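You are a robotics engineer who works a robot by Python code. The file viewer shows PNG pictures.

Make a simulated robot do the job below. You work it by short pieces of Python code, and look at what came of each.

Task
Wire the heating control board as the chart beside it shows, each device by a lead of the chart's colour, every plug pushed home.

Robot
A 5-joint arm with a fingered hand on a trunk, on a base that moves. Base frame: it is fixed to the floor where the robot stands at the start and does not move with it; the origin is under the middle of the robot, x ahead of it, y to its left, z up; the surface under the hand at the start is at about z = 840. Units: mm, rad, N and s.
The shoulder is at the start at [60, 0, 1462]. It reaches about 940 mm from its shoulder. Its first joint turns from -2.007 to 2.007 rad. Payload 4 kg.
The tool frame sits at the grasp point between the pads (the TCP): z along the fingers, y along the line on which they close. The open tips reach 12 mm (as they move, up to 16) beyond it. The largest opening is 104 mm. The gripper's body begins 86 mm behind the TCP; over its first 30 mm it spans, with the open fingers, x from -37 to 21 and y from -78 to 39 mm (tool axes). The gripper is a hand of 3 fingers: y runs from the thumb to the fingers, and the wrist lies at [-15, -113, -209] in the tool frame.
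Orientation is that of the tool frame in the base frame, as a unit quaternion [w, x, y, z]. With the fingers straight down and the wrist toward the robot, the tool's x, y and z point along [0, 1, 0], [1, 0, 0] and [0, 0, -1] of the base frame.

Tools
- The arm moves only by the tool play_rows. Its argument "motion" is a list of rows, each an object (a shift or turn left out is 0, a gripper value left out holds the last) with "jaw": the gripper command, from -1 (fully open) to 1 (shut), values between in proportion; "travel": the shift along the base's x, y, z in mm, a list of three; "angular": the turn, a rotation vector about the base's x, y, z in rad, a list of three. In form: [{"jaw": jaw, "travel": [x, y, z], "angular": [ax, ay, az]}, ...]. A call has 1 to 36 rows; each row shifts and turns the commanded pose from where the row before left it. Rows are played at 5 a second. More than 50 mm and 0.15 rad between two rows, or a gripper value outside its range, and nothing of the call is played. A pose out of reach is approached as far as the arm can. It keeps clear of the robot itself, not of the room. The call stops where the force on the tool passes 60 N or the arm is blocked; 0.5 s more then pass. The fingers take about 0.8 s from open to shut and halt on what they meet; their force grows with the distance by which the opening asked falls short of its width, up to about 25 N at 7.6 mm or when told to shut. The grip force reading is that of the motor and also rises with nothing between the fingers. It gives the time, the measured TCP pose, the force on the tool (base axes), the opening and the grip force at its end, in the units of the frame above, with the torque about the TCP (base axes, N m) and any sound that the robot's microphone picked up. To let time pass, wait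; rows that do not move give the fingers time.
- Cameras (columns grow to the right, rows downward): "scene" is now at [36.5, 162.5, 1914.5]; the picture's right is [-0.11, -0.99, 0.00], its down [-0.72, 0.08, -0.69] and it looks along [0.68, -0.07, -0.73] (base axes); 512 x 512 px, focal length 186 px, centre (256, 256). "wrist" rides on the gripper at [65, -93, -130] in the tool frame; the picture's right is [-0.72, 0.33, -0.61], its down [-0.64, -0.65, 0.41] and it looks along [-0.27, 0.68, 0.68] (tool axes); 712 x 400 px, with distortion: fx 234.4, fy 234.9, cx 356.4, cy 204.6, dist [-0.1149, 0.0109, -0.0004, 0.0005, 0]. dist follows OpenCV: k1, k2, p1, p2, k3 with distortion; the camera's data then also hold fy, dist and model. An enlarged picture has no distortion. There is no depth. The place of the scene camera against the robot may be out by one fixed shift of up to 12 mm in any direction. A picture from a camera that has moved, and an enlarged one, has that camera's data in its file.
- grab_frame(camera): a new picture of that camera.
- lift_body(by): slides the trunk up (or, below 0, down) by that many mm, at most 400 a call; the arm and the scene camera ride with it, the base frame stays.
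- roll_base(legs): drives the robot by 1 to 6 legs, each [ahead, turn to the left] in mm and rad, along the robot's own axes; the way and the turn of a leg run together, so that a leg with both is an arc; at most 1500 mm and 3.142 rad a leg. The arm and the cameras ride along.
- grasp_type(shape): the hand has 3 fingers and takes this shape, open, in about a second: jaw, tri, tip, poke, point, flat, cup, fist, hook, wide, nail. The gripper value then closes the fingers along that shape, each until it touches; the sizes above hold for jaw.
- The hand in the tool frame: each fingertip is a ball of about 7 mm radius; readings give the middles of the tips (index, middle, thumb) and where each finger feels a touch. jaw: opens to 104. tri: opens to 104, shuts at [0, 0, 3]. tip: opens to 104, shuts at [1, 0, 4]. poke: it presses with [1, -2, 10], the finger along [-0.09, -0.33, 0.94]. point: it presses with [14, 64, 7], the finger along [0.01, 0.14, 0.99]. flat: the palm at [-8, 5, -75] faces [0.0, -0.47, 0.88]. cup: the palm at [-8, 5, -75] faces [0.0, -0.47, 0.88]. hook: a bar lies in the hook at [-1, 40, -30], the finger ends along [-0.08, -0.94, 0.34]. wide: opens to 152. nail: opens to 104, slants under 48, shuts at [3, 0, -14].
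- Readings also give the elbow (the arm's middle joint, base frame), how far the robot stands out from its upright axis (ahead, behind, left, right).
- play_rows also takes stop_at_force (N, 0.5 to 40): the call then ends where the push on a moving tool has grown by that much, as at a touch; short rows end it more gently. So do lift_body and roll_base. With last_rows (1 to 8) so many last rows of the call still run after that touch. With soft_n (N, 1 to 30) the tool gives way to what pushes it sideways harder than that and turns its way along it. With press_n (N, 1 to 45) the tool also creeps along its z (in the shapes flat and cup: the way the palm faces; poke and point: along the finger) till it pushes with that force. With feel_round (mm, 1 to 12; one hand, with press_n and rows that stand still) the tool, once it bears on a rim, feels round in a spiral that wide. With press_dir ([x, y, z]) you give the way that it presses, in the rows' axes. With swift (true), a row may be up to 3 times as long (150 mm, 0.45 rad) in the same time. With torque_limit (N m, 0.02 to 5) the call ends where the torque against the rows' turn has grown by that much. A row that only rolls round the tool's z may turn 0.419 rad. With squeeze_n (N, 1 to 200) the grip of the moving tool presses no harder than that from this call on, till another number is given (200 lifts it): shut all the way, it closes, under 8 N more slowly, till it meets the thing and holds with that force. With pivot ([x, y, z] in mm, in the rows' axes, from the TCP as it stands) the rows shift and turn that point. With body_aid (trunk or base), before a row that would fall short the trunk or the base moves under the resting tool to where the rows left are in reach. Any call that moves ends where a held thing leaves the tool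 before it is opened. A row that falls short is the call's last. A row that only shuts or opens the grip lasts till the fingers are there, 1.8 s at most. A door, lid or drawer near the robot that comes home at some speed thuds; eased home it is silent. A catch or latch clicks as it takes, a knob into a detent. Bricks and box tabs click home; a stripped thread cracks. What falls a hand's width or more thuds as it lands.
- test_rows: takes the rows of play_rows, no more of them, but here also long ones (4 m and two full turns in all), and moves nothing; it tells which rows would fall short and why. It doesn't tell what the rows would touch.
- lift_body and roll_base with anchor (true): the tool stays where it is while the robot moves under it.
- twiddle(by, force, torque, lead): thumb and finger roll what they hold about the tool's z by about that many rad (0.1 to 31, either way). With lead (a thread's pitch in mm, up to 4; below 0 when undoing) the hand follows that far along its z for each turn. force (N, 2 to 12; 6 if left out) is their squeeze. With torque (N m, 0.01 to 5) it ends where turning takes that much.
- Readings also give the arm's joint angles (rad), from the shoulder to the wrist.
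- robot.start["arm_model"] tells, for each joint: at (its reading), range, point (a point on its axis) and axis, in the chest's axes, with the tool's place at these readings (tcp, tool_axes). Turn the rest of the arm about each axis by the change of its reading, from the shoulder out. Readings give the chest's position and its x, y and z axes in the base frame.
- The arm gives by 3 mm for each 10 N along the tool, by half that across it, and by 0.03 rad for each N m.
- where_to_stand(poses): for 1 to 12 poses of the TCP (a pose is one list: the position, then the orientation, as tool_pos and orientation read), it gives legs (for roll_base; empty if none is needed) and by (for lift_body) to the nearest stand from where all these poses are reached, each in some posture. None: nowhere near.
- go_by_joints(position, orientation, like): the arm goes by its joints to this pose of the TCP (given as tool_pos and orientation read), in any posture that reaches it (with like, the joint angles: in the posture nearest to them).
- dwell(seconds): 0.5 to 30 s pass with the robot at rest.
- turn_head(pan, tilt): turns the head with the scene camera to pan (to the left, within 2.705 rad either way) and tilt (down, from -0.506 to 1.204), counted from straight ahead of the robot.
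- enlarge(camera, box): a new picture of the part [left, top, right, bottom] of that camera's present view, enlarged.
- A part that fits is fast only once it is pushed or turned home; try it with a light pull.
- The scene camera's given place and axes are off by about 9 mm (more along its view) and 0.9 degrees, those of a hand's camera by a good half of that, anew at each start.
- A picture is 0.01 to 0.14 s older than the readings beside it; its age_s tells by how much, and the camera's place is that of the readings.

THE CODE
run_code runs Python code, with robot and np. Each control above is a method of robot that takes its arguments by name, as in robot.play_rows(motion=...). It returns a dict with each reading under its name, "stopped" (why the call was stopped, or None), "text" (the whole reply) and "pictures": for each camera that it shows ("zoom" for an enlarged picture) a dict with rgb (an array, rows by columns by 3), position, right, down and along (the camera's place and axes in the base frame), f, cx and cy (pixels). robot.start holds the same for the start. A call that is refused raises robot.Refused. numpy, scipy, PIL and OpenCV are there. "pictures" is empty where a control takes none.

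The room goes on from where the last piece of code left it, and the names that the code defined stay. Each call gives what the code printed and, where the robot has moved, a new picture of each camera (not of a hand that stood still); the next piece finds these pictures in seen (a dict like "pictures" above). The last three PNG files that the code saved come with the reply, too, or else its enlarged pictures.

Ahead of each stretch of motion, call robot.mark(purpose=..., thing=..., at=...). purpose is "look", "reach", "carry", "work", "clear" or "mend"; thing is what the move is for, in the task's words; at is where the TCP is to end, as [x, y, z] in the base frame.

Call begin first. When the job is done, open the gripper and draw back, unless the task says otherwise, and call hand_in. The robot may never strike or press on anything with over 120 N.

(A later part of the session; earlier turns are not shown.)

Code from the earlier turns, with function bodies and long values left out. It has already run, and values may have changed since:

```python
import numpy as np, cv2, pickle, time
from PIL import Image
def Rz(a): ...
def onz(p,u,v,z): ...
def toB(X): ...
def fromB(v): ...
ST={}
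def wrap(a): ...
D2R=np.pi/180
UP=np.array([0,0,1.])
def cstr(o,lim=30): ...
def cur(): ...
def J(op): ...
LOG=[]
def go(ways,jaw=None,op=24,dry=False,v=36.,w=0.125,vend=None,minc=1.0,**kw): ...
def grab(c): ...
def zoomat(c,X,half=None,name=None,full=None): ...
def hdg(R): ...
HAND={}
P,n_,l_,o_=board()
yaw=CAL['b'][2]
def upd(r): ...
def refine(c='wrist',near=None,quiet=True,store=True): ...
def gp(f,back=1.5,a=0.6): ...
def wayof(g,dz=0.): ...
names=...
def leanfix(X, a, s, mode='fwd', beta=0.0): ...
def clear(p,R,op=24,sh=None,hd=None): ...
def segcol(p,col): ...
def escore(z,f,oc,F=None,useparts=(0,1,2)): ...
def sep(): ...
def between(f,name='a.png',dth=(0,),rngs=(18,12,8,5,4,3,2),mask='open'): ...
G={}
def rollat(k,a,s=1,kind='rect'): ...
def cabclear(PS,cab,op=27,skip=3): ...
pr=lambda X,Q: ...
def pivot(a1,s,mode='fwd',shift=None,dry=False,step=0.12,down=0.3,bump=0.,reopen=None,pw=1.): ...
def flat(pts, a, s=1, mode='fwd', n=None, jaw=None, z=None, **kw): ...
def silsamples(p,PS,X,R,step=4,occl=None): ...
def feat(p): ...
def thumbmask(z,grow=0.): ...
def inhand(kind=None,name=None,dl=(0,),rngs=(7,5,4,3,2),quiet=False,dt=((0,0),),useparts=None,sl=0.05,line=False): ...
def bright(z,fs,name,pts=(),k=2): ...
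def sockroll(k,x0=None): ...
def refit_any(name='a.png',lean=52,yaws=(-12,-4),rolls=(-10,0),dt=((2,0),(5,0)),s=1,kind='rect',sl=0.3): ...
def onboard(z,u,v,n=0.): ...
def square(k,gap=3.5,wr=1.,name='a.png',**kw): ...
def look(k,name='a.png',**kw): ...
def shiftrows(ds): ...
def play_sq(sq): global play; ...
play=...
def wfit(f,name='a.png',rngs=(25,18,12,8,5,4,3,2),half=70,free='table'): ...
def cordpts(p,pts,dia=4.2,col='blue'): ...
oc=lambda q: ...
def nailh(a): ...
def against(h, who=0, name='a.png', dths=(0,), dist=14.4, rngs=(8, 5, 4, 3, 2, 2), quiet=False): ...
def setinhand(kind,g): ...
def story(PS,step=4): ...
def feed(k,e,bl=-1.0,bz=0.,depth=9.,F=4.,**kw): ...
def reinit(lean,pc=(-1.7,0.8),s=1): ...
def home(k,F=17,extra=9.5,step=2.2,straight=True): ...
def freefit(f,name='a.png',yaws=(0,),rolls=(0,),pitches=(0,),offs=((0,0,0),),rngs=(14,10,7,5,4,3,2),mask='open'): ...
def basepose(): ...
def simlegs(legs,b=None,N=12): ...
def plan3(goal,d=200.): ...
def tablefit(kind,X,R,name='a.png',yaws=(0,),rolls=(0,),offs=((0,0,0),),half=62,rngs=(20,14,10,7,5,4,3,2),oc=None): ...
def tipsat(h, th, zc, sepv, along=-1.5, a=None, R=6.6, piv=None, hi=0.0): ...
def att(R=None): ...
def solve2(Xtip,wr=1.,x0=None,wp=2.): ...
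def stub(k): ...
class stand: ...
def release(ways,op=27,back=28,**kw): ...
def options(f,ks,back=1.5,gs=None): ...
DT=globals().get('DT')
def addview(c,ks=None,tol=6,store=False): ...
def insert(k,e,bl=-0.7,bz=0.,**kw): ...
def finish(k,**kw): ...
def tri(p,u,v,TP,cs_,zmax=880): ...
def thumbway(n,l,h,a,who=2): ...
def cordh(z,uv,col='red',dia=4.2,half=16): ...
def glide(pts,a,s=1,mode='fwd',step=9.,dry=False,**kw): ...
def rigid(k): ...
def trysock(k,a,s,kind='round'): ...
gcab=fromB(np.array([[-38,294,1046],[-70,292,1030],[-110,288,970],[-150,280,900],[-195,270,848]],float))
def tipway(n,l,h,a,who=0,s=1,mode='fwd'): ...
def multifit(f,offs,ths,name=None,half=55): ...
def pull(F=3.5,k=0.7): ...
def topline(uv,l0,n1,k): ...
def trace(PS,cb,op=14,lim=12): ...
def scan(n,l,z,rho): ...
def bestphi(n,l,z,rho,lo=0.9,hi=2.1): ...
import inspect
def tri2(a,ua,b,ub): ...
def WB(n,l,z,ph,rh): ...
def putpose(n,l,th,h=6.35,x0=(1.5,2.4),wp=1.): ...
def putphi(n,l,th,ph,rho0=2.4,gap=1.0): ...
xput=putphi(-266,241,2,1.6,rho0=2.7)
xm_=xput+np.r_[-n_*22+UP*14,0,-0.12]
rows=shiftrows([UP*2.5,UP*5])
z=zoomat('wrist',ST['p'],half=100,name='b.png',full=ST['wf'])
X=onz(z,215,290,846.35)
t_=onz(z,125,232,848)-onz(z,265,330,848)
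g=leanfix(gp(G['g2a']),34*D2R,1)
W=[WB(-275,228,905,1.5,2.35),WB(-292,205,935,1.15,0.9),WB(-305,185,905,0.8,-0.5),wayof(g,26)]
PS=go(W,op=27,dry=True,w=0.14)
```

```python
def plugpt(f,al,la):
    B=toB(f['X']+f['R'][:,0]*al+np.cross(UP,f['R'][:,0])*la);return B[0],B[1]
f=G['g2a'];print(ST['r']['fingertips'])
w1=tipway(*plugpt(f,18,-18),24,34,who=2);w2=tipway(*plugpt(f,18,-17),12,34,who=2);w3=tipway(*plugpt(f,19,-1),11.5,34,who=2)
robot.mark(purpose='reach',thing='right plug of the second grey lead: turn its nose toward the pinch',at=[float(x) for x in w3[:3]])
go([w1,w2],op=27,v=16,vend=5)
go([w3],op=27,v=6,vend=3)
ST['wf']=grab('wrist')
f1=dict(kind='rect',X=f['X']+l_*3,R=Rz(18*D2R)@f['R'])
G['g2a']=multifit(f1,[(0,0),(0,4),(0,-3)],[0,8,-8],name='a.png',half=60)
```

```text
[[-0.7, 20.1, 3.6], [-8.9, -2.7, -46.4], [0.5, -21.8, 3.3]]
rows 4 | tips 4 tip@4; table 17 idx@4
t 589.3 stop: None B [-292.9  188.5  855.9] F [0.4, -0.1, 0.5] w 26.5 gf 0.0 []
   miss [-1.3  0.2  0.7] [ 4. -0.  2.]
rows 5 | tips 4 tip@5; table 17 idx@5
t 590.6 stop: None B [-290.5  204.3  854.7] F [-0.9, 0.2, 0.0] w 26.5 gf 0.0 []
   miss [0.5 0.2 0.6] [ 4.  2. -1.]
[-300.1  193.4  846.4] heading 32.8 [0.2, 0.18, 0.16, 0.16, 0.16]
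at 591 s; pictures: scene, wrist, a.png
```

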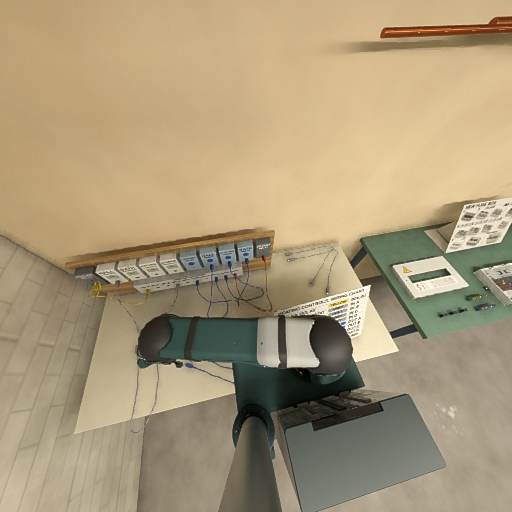

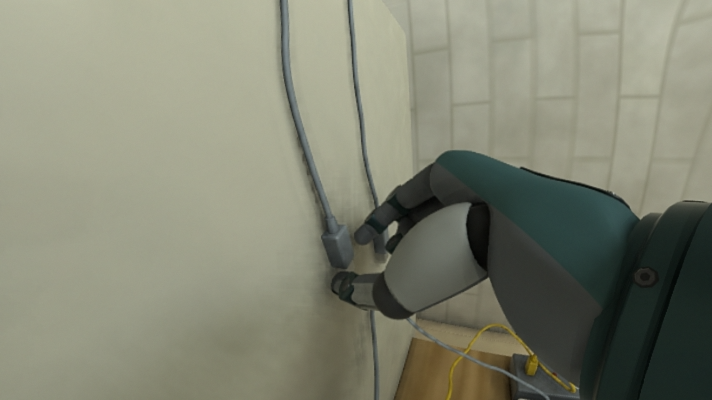

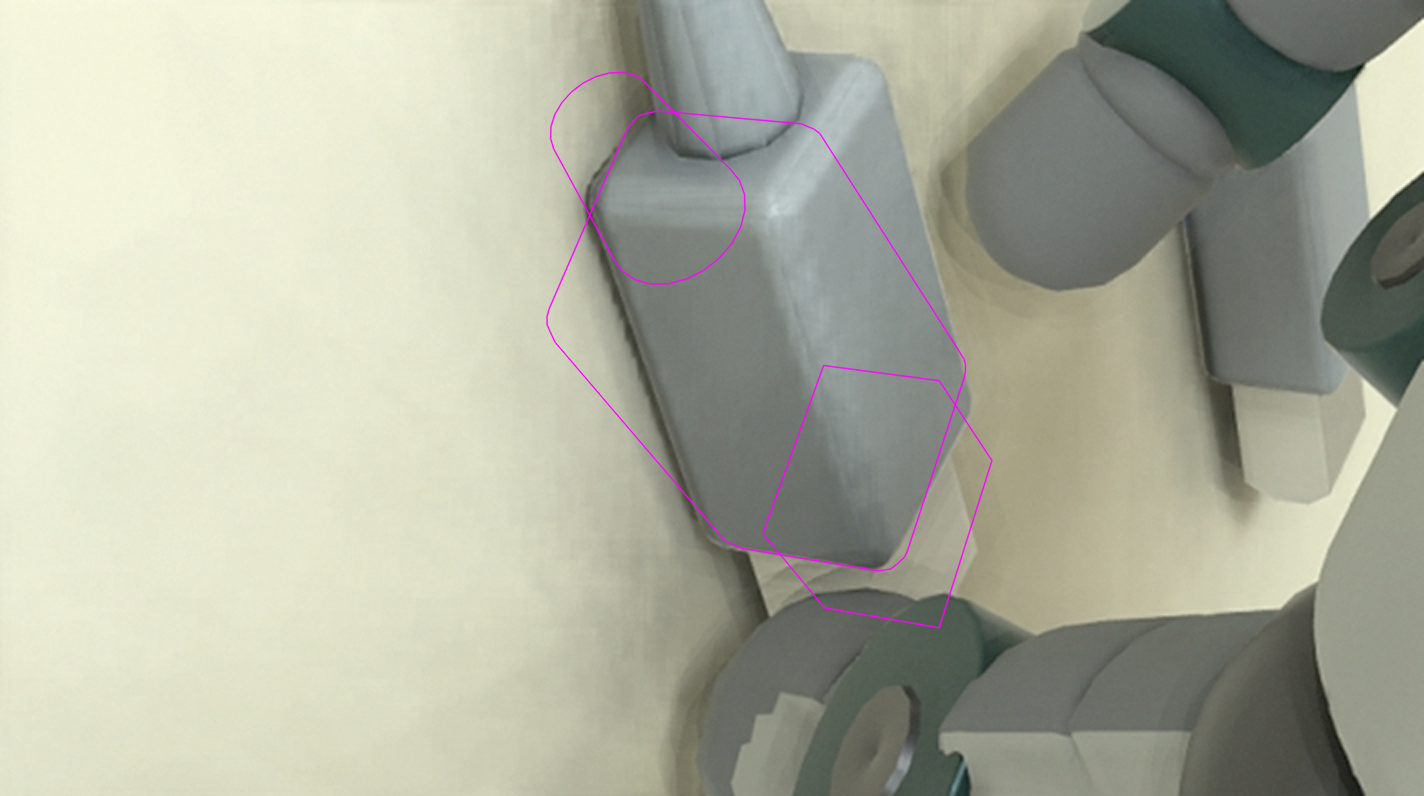

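```python
f1=dict(kind='rect',X=fromB([-301,194,846.35]),R=Rz(yaw+14*D2R))
G['g2a']=multifit(f1,[(0,0),(0,3),(0,-3),(-3,0),(-3,3)],[0,5,-5],name='a.png',half=60)
```

```text
[-301.5  196.   846.4] heading 13.9 [0.53, 0.51, 0.51, 0.47, 0.47]
at 591 s; pictures: a.png
```

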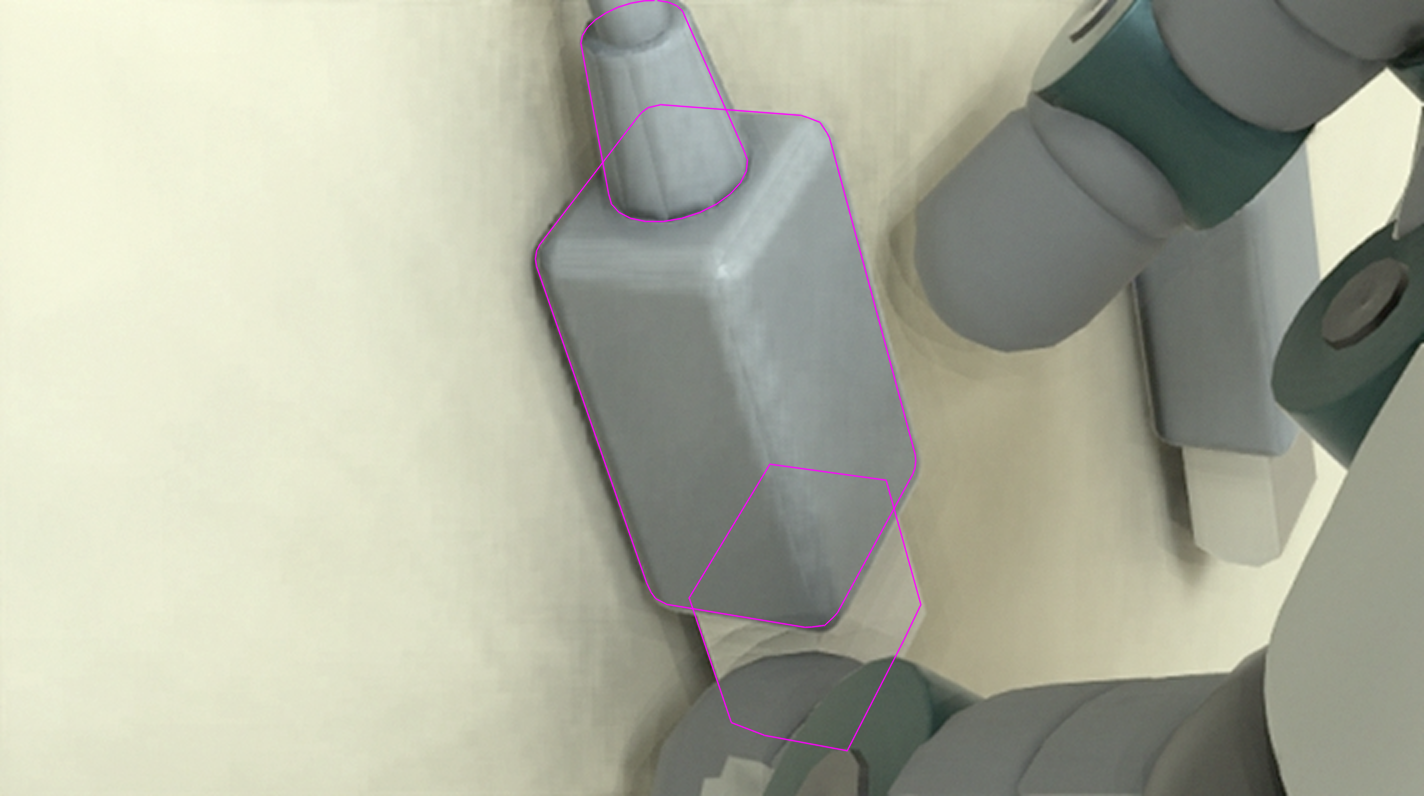

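```python
f=G['g2a']
go([cur()+np.r_[l_*10-n_*3,0,0]],op=27,v=6,vend=3)
ST['wf']=grab('wrist')
f1=dict(kind='rect',X=f['X']+l_*7-n_*2,R=Rz(8*D2R)@f['R'])
G['g2a']=multifit(f1,[(0,0),(0,3),(0,-3),(-3,0)],[0,5,-5],name='a.png',half=60)
g=leanfix(gp(G['g2a']),34*D2R,1);print(np.degrees(wrap(g['th']-yaw)))
```

```text
rows 4 | tips 4 tip@1; table 18 idx@1
t 591.9 stop: None B [-292.5  213.8  853.9] F [0.8, -0.1, 0.4] w 26.5 gf 0.0 []
   miss [ 0.8  0.1 -1.1] [-2.  2.  0.]
[-304.6  203.   846.4] heading 20.1 [0.59, 0.59, 0.59, 0.59, 0.59]
23.86194895964483
at 592 s; pictures: scene, wrist, a.png
```

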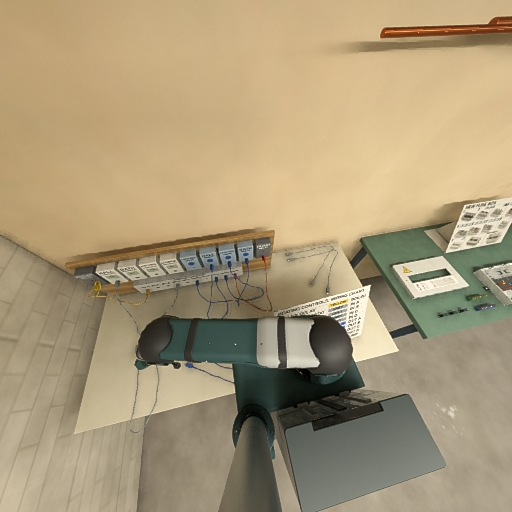

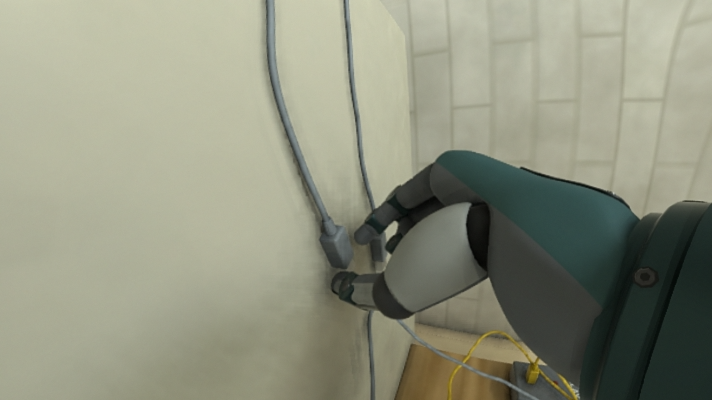

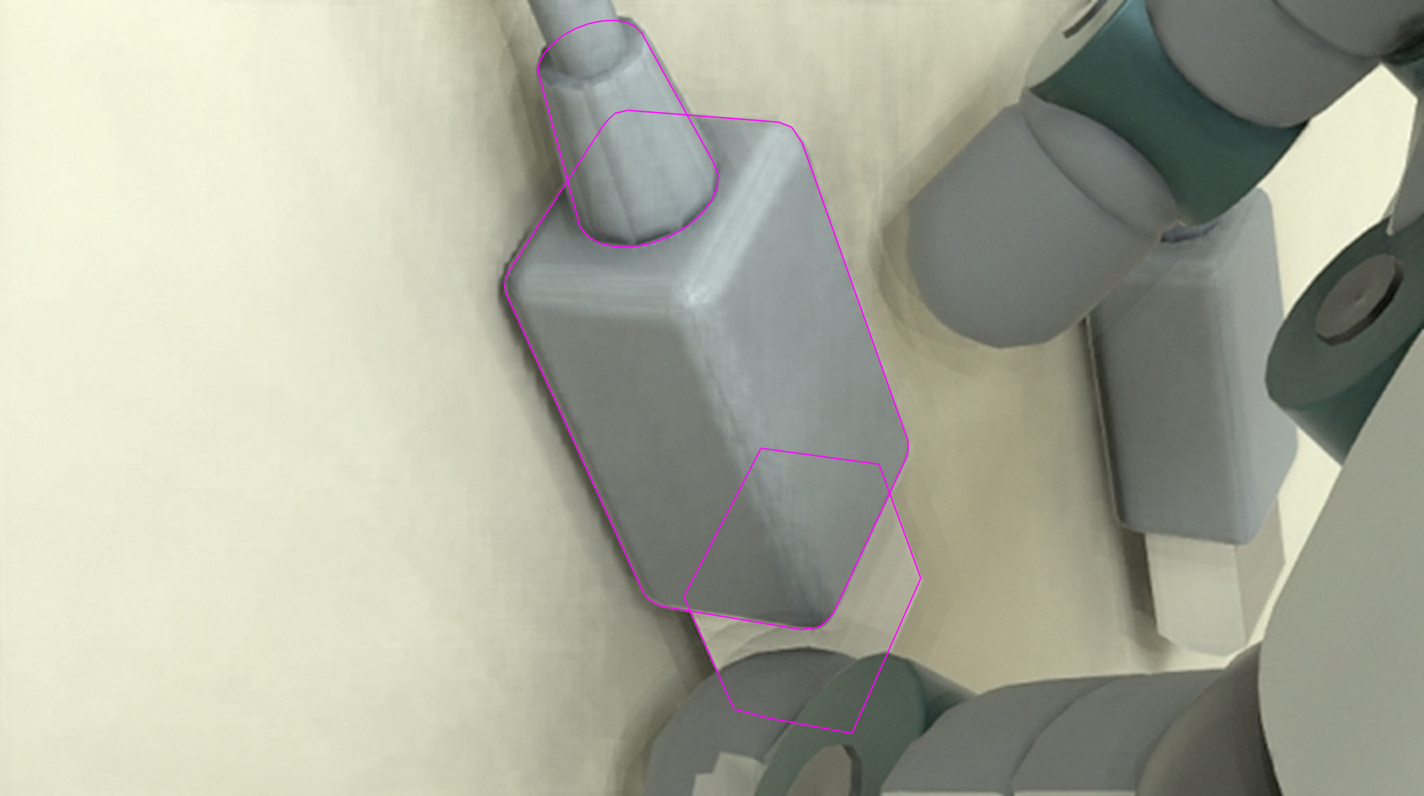

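```python
f=G['g2a'];g=leanfix(gp(f),34*D2R,1)
robot.mark(purpose='reach',thing='right plug of the second grey lead',at=[float(x) for x in g['p']])
side=np.cross(UP,f['R'][:,0])
go([cur()+np.r_[-side*5-f['R'][:,0]*3+UP*0.5,0,0],wayof(g,2.0)],op=27,v=9,vend=3)
ST['wf']=grab('wrist');h=between(f);print(np.degrees(wrap(hdg(h['R'])-yaw)))
```

```text
rows 5 | tips 3 tip@1; table 17 idx@1
t 593.2 stop: None B [-308.2  201.4  854.5] F [0.5, 0.0, 0.1] w 26.5 gf 0.0 []
   miss [-0.  -0.6 -0.4] [-5.  3. -0.]
between: t [2.1 0.3 9.5] along 1.3 yaw -4.4 heading 19.5 scores [0.57]
19.482254500953967
at 593 s; pictures: scene, wrist, a.png
```

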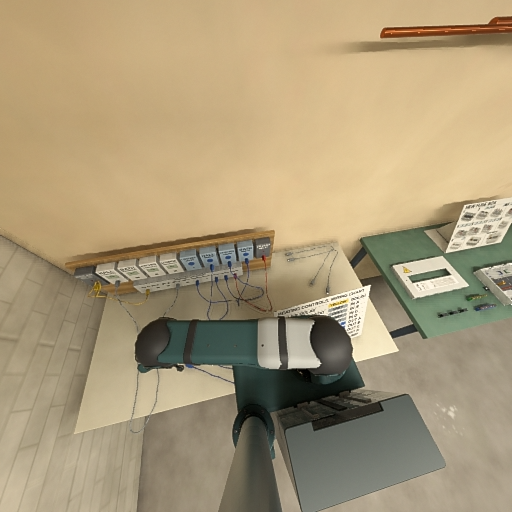

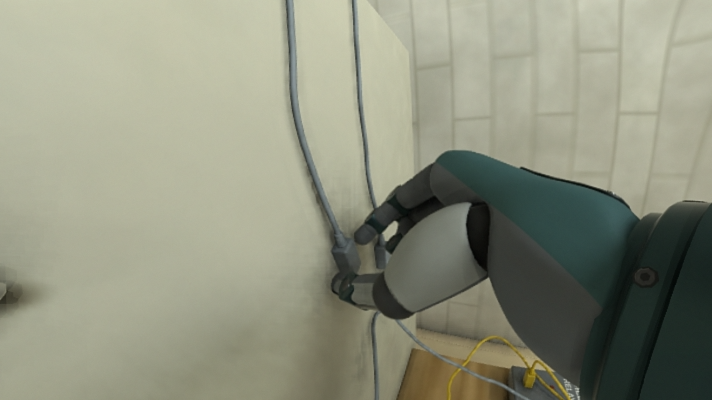

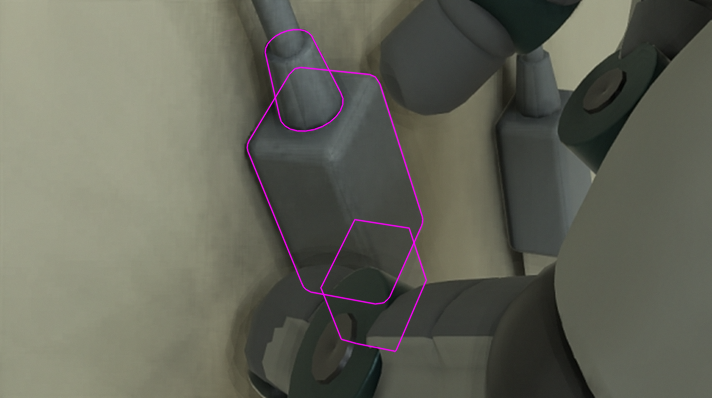

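```python
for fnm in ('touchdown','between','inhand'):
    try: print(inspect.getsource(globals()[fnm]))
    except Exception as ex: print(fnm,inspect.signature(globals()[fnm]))
r=play([{'travel':[0,0,-1.5]}]*6,stop_at_force=2.0)
r=play([{'jaw':1.0},{},{}],squeeze_n=200)
print(r['fingertips'])
HAND['kind']='rect';reinit(34,(-1.5,0.8),1);ST['wf']=grab('wrist');inhand(dt=DT,dl=(-6,0,6));bright(HAND['z'],[HAND['f']],'a.png')
```

```text
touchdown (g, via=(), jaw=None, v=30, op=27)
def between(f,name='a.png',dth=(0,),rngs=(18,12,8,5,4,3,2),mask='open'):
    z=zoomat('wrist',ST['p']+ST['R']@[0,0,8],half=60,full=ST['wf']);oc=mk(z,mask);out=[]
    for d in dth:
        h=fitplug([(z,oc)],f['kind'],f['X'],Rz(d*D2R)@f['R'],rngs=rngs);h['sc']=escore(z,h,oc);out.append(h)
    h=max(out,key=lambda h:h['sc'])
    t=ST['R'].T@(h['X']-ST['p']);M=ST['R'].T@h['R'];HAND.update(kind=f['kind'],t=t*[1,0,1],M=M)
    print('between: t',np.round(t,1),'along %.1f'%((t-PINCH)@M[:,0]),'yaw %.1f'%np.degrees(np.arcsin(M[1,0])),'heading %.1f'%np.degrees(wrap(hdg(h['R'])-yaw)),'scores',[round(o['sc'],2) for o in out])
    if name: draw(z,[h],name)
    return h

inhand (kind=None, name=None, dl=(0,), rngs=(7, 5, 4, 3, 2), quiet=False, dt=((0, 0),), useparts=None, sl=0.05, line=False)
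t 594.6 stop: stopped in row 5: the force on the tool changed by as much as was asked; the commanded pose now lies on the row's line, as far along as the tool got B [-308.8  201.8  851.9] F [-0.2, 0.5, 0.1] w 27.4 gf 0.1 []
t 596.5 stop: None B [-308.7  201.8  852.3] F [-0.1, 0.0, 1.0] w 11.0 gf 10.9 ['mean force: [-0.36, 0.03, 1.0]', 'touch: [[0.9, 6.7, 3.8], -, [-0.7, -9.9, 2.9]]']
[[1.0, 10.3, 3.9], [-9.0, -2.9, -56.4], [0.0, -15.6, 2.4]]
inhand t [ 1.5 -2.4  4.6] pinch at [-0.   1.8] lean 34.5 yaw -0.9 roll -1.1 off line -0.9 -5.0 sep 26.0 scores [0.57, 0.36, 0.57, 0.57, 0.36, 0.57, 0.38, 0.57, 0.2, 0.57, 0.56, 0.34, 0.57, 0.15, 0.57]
at 596 s; pictures: scene, wrist, a.png
```

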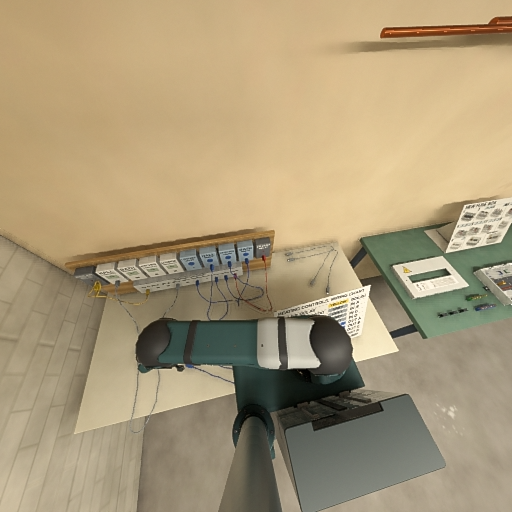

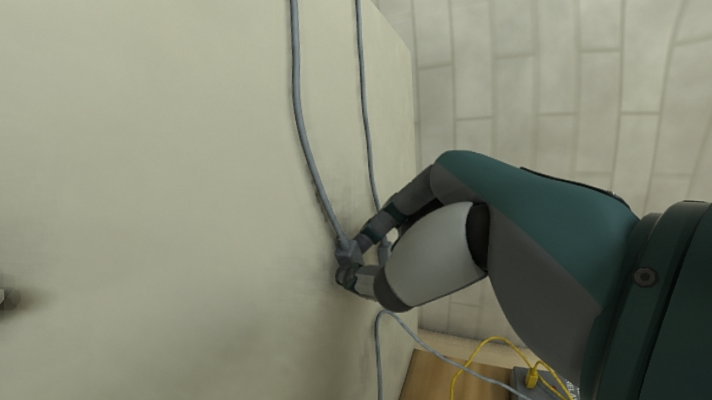

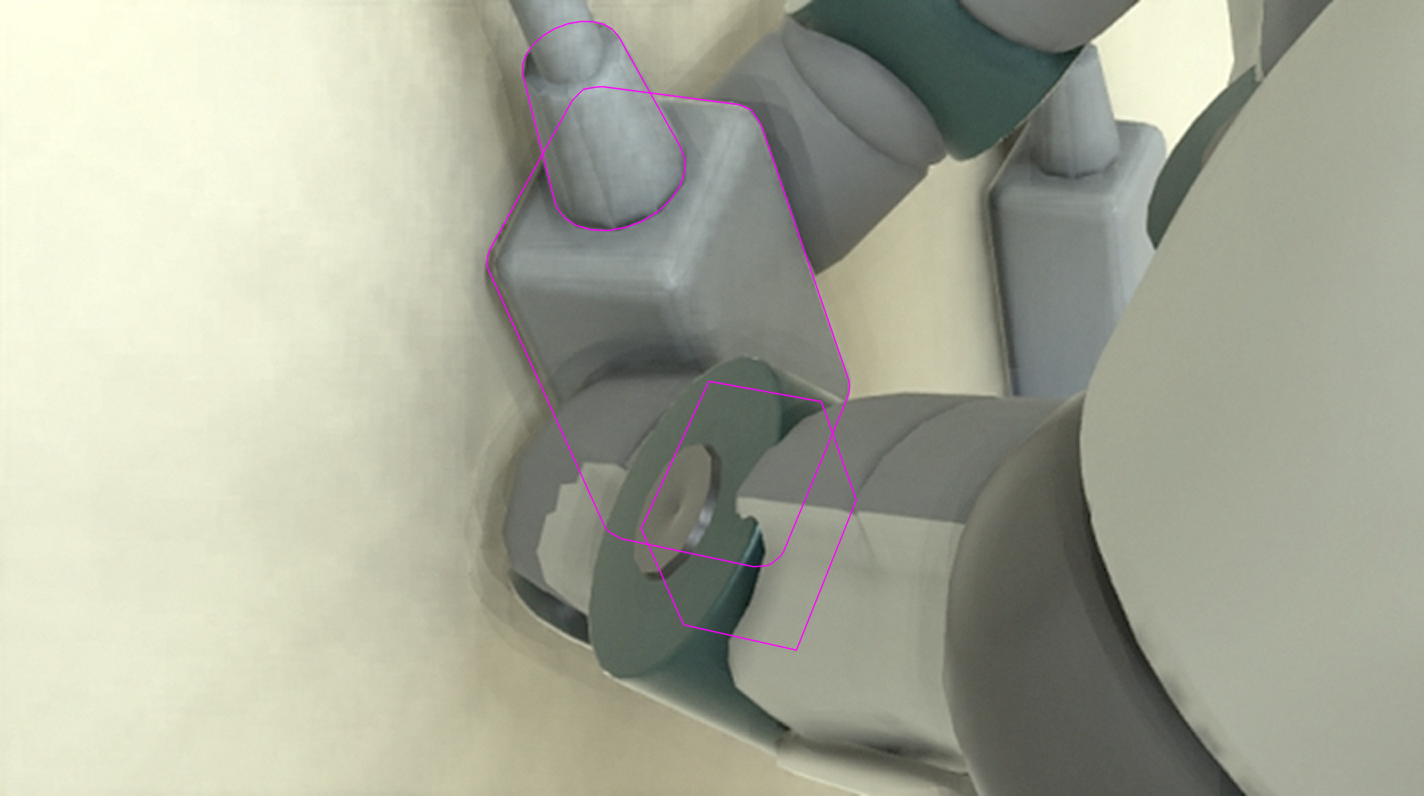

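```python
k=11
x,R=solve2(P[k]-n_*9,x0=np.r_[P[k]-n_*30,0.75,-0.9]);print(np.round(toB(x[:3]),1),x[3:],att(R))
xm=x.copy();xm[:3]+=-n_*32+UP*3
W=[cur()+np.r_[UP*30+n_*8,0,0],WB(-190,178,925,x[3],x[4]),xm,x]
PS=go(W,op=14,dry=True);print('grey1',cabclear(PS,gcab,14),[(names[j],cabclear(PS,rigid(j),14),cabclear(PS,stub(j),14)) for j in (13,10,1)])
```

```text
[-37.2 176.9 920.8] [ 0.73 -0.86] [ 0.9 -0.2  0.5]
rows 11 | wc 27 tip@11; tips 18 tip@1
grey1 (np.float64(64.0), 'idx', 8) [('IN C', (np.float64(64.5), 'thb', 11), (np.float64(63.9), 'thb', 11)), ('BOILER', (np.float64(22.9), 'idx', 11), (np.float64(22.6), 'idx', 11)), ('HALL THERMOSTAT', (np.float64(94.9), 'palm', 11), (np.float64(71.0), 'idx', 9))]
at 596 s; pictures: none, as the robot has not moved
```

```python
robot.mark(purpose='carry',thing='grey plug to IN A',at=[float(v) for v in x[:3]])
go(W,op=14,v=30,vend=3)
ST['wf']=grab('wrist');e=look(k,dt=DT)
```

```text
rows 14 | wc 27 tip@14; tips 15 tip@1; table 28 idx@1
t 599.8 stop: None B [-38.  177.1 919.2] F [0.3, -0.4, -1.2] w 11.1 gf 10.9 ['touch: [[0.4, 4.6, 4.1], -, [0.3, -8.8, 3.7]]']
   miss [-0.3 -0.2 -1.4] [-0. -2.  2.]
wrist refined by [12] [-0.4  0.1  0. ] [-0.1 -0.4 -0.5] res 0.01
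inhand t [ 1.4 -2.5  4.4] pinch at [0.  1.5] lean 33.3 yaw -1.4 roll 2.3 off line -1.5 -1.7 sep 26.0 scores [0.77, 0.77, 0.62, 0.77, 0.53]
tip-socket n,l,z [-8.84 -0.94 -0.28] | yaw,pitch,roll [ 0.5  1.2 -2.8]
at 600 s; pictures: scene, wrist, a.png
```

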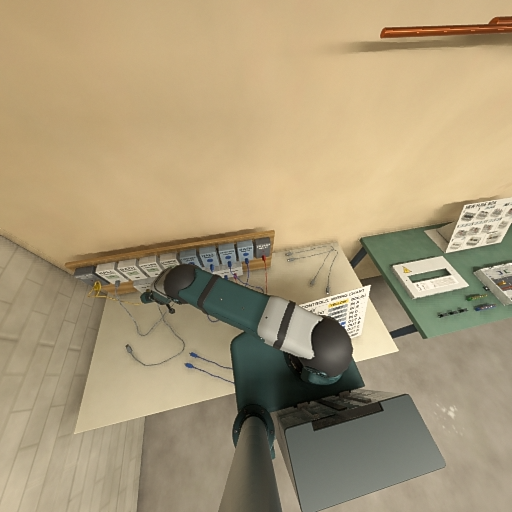

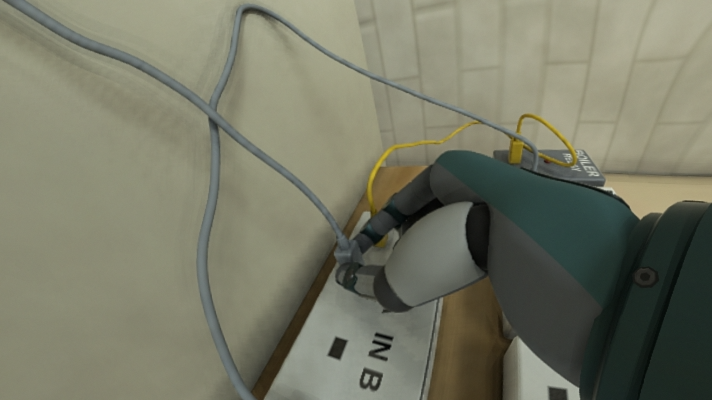

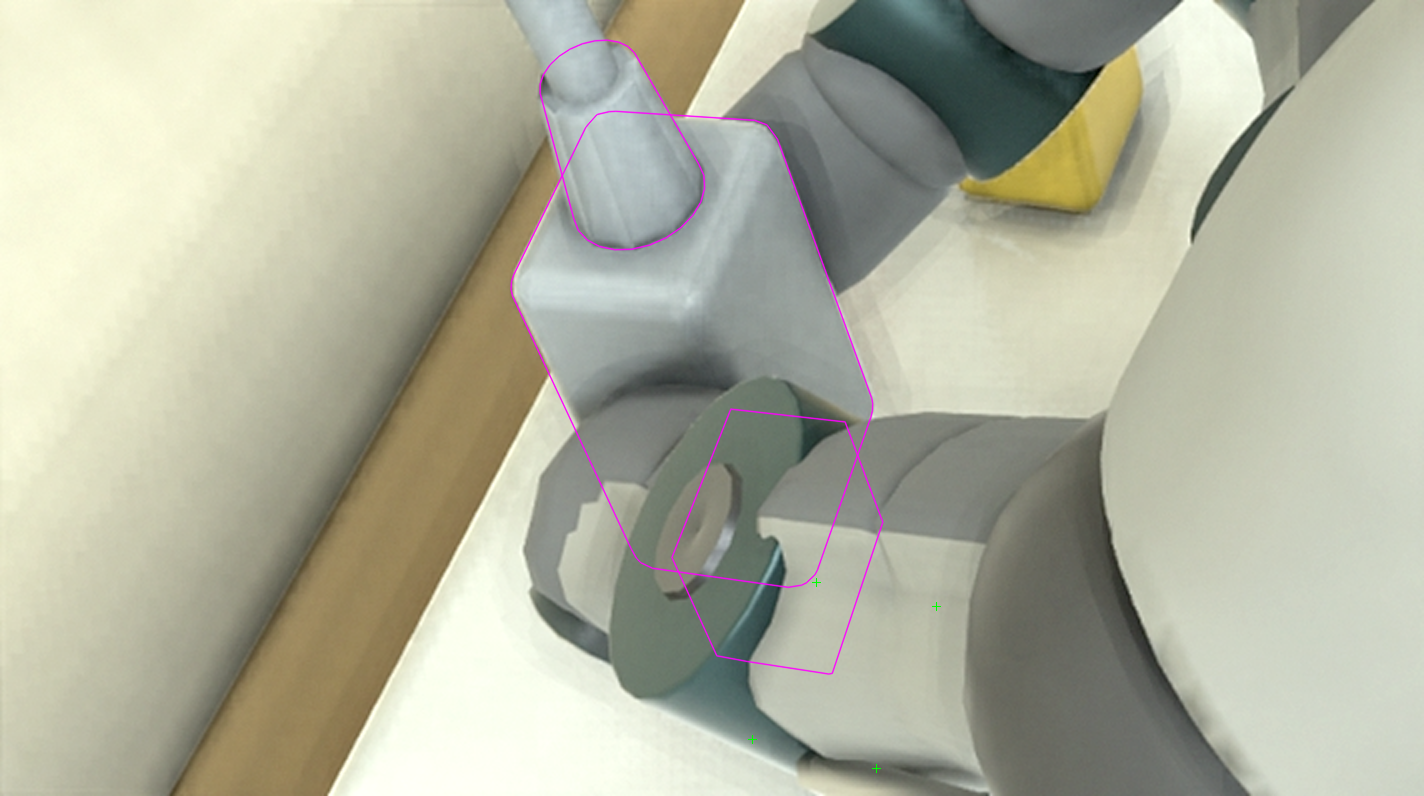

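```python
e=square(k,3.5,0.7,dt=DT)
if abs(e@l_)<3 and abs(e[2])<3 and np.abs(att()).max()<5: e=insert(k,e,bl=-1.0,bz=0.3,dt=DT)
```

```text
rows 2 | 
t 600.6 stop: None B [-32.6 179.3 919. ] F [0.4, -0.5, 0.0] w 10.9 gf 11.3 ['touch: [[1.2, 5.1, 3.7], -, [0.6, -9.9, 2.9]]']
wrist refined by [12] [-0.2 -0.5 -0.5] [-0.2 -0.4 -0.8] res 0.01
inhand t [ 0.8 -2.3  5.8] pinch at [-1.4  1.7] lean 32.5 yaw -3.8 roll -0.3 off line -2.8 -1.5 sep 25.4 scores [0.76, 0.75, 0.59, 0.2, 0.76]
tip-socket n,l,z [-2.68  0.37 -1.32] | yaw,pitch,roll [-3.6  0.8  1.1]
t 602.7 stop: stopped in row 7: the force on the tool changed by as much as was asked; the commanded pose now lies on the row's line, as far along as the tool got B [-28.7 177.5 922. ] F [-2.4, -0.2, 0.0] w 10.1 gf 18.8 ['touch: [[2.0, 6.5, 4.0], -, [-0.6, -8.7, 1.3]]']
wrist refined by [12] [-0.6  0.6 -0.3] [-0.1  0.  -0.1] res 0.00
inhand t [ 0.7 -1.5  4.9] pinch at [-0.9  2.2] lean 33.9 yaw 5.8 roll 11.1 off line -2.9 -0.3 sep 23.5 scores [0.58, 0.64, 0.54, 0.22, 0.58]
tip-socket n,l,z [0.71 2.75 1.39] | yaw,pitch,roll [  5.5  -0.3 -10.3]
NOT ENTERED
at 603 s; pictures: scene, wrist, a.png
```

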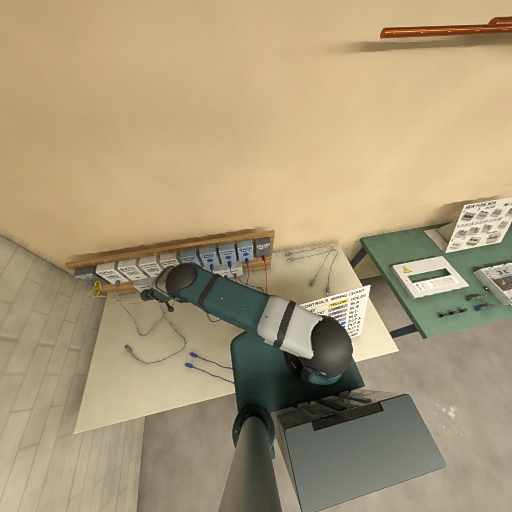

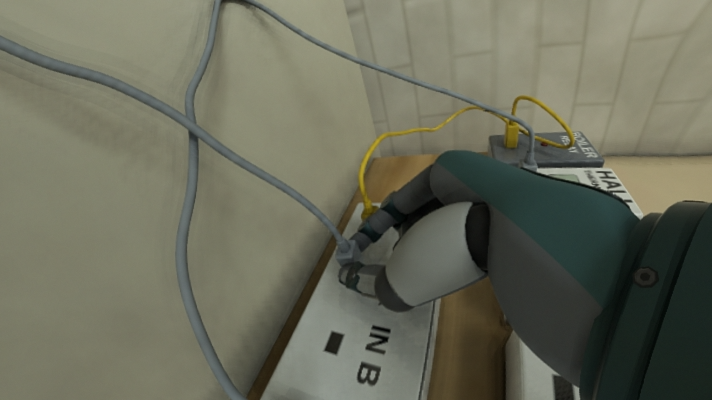

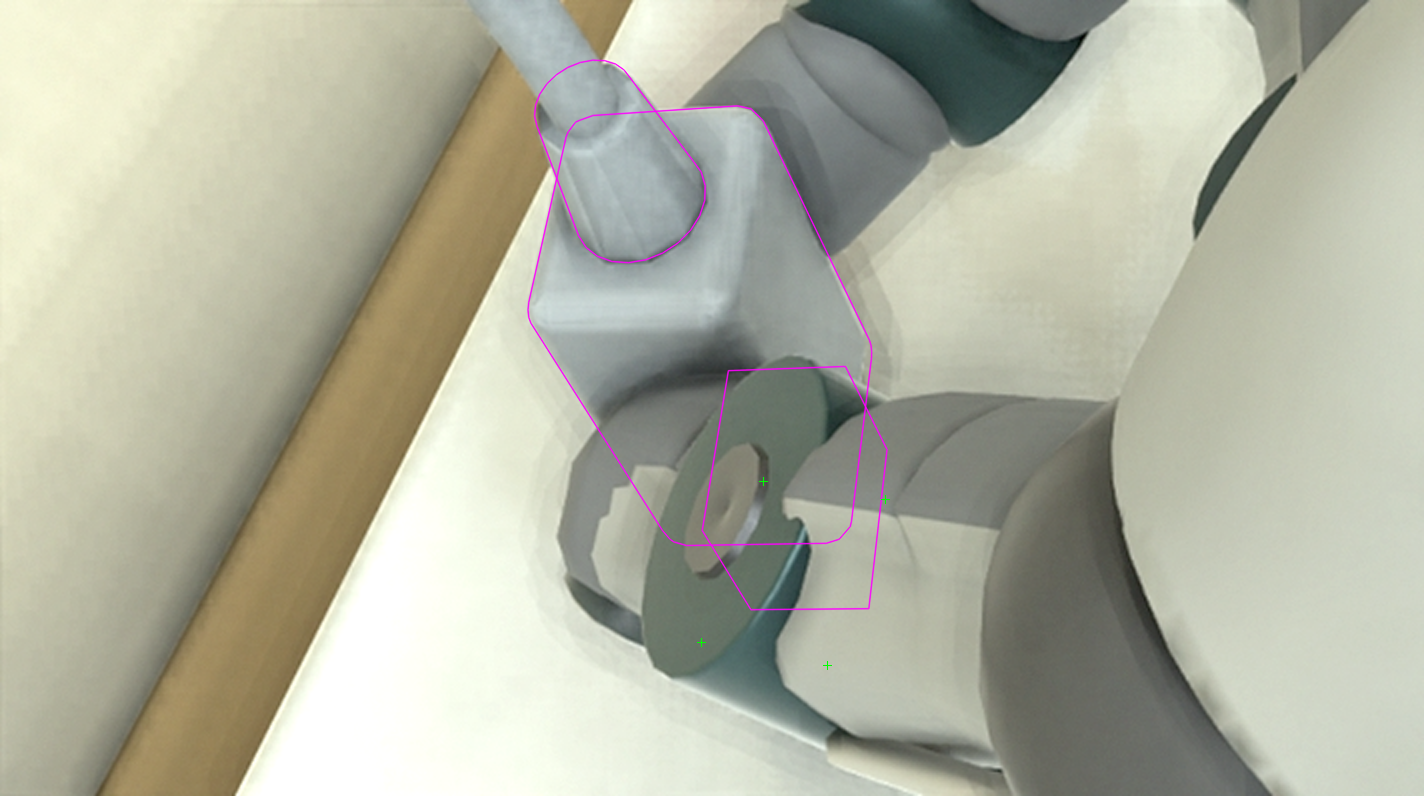

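```python
print(LOG[-1][:900])
robot.mark(purpose='mend',thing='grey plug met the rim of IN A: draw back and line up',at=[float(v) for v in ST['p']-n_*4])
r=play(shiftrows([-n_*2,-n_*4])+[{}]);print(r['fingertips']);ST['wf']=grab('wrist');e=look(k,dt=DT)
```

```text
time_s: 602.7
tool_pos: [840.6, 214.3, 922.0]
orientation: [0.287, -0.05, 0.956, 0.022]
contact_force: [-2.4, -0.2, 0.0]
torque: [-0.01, 0.02, 0.04]
grip_width: 10.1
gripper_force: 18.8
shape: tip
fingertips: [[3.0, 10.0, 3.6], [-8.4, -1.9, -58.0], [-2.5, -12.8, 1.7]]
touch: [[2.0, 6.5, 4.0], -, [-0.6, -8.7, 1.3]]
joint angles: [-0.942, 1.443, 0.0, 1.157, 0.0, -0.311, -0.822]
elbow: [648.9, -98.2, 1389.3]
joints allow a turn about the tool's z of: [0.0, 0.0]
trunk travel left (down, up): [-895.0, 95.0]
robot x, y, heading: [420.2, -403.1, 0.11]
stands out: [505.0, 286.0, 608.0, 326.0]
chest position: [418.4, -401.7, 1382.6]
chest axes: [[0.9937, 0.1119, 0.0005], [-0.1119, 0.9937, -0.0004], [-0.0005, 0.0004, 1.0]]
head pan, tilt: [-0.201, 1.0]
stopped in row 7: the force on the tool changed by as much as was asked; the commanded pose now lies on the row's line, as far along as the tool go
t 603.9 stop: None B [-30.  176.6 922. ] F [-0.1, 0.3, -1.4] w 10.8 gf 11.4 ['touch: [[1.4, 6.2, 4.4], -, [0.6, -9.4, 3.7]]']
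[[1.9, 9.6, 4.1], [-9.0, -2.3, -58.6], [2.1, -13.6, 1.9]]
wrist refined by [12] [-0.8 -0.1 -0.2] [-0.2  0.4 -0.2] res 0.01
inhand t [ 3.  -1.8  4. ] pinch at [0.2 1.4] lean 37.4 yaw -0.2 roll -1.5 off line 3.5 -5.5 sep 23.3 scores [0.63, 0.35, 0.67, 0.64, 0.22]
tip-socket n,l,z [-2.88 -0.6  -1.46] | yaw,pitch,roll [-0.3 -4.   2.4]
at 604 s; pictures: scene, wrist, a.png
```

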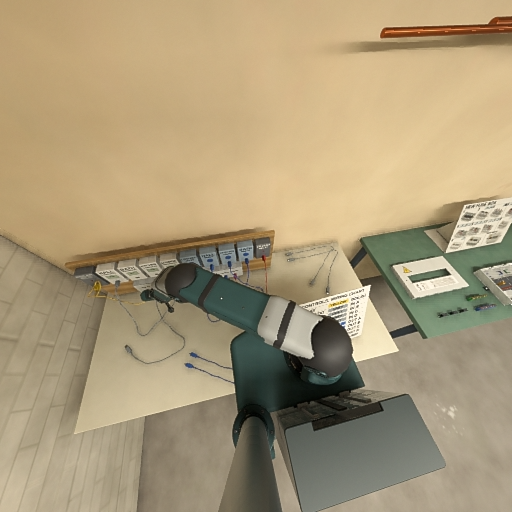

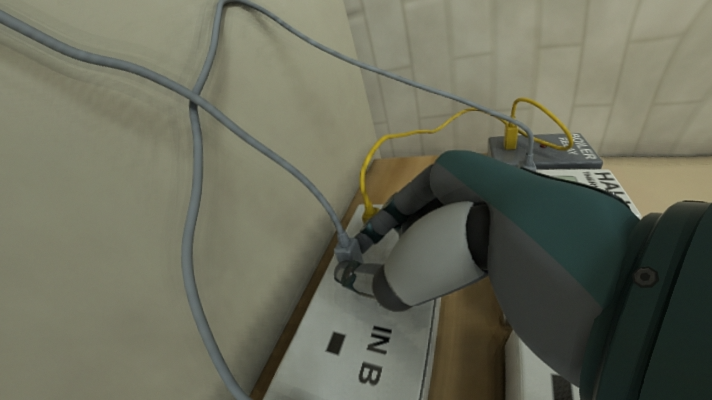

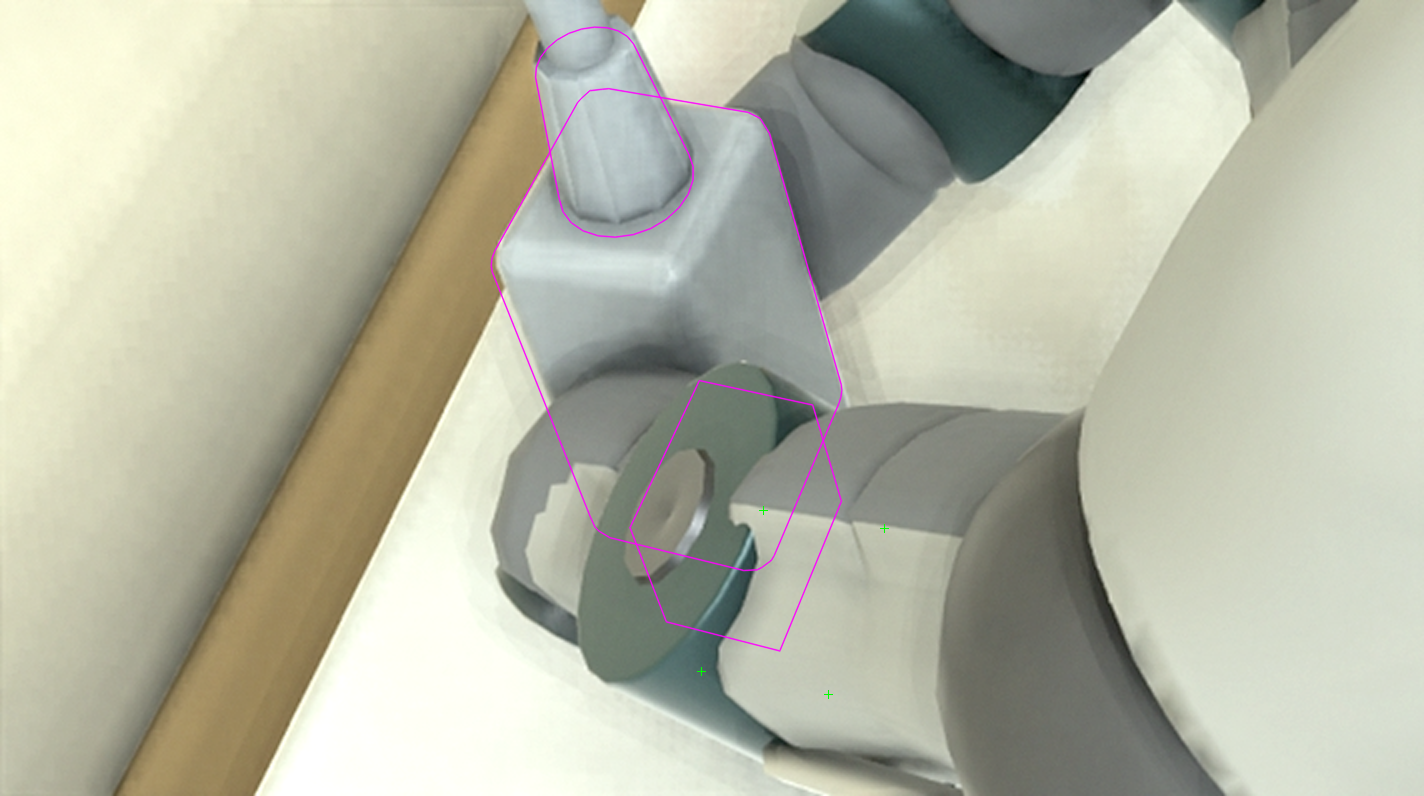

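```python
ims=[]
for i in range(5):
    ST['wf']=grab('wrist');e=look(k,dt=DT,dl=(-4,0,4),name='a.png');ims.append(cv2.resize(np.array(Image.open('a.png'))[:,400:1000],(300,400)))
Image.fromarray(np.hstack(ims)).save('b.png')
print(DT);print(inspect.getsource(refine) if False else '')
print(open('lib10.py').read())
```

```text
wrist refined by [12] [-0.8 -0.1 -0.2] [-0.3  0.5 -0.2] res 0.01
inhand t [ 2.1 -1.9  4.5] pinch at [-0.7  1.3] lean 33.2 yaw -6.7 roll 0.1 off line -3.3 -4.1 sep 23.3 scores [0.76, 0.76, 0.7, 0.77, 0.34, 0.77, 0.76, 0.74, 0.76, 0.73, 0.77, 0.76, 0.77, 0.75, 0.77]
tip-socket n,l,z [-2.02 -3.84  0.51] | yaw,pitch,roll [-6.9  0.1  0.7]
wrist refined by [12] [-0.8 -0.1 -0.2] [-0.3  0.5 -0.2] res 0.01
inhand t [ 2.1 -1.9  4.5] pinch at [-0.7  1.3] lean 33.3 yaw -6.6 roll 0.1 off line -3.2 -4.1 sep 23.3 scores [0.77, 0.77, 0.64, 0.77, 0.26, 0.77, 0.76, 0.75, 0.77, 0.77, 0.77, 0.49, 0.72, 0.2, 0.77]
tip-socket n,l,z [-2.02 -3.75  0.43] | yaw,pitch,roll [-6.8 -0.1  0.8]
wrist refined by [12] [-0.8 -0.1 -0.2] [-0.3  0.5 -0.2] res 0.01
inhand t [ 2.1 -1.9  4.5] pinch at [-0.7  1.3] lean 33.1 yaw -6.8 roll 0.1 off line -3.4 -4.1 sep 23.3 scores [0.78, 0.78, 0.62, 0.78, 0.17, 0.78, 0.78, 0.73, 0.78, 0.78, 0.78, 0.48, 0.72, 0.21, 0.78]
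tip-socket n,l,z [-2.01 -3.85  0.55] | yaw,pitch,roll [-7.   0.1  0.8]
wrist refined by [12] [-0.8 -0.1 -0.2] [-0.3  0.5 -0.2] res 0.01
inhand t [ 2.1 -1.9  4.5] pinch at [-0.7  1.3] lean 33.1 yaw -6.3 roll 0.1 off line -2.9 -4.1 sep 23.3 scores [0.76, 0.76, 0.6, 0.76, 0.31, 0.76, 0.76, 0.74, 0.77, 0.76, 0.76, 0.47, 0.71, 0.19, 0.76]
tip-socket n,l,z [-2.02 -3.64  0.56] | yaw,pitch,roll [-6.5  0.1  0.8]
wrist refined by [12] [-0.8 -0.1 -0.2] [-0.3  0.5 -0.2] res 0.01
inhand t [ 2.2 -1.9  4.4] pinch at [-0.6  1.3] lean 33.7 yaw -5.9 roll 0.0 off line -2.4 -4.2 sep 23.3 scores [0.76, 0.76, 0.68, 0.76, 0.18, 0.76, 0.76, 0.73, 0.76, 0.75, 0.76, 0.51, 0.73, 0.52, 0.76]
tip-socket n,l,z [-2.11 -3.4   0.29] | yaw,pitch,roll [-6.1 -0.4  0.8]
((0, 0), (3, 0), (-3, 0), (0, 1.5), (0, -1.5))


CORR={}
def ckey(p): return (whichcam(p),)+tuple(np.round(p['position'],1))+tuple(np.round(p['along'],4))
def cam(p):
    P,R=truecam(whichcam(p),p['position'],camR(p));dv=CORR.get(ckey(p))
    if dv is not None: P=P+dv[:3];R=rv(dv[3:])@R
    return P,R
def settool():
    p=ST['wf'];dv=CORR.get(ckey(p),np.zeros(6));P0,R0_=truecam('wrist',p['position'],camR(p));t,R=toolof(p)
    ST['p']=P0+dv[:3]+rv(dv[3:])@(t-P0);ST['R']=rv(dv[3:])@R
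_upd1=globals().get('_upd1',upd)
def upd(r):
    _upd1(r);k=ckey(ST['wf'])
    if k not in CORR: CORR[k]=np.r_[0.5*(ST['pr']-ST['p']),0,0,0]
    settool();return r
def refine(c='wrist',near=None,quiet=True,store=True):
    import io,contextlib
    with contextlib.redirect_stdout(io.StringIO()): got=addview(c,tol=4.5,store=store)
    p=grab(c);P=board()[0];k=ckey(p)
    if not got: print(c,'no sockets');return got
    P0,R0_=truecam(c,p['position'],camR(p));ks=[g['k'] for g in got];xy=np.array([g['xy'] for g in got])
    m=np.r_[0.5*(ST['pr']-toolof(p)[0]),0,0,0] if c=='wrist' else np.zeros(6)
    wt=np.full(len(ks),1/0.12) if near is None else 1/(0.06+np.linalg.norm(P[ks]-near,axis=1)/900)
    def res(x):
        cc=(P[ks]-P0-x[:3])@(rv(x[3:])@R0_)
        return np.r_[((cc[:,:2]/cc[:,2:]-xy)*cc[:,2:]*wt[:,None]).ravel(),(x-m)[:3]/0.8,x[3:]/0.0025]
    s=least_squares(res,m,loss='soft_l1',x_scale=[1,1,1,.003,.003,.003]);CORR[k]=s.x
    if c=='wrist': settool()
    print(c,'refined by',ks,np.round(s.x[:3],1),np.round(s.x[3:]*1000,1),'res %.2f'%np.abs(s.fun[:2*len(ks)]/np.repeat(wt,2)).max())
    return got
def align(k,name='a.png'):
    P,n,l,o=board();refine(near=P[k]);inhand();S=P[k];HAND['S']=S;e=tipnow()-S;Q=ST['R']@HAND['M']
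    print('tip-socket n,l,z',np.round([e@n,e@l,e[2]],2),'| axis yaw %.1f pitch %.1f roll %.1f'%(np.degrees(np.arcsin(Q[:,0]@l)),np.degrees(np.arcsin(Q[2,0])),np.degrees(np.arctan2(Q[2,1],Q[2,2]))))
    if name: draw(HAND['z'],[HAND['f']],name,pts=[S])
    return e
at 604 s; pictures: a.png, b.png
```

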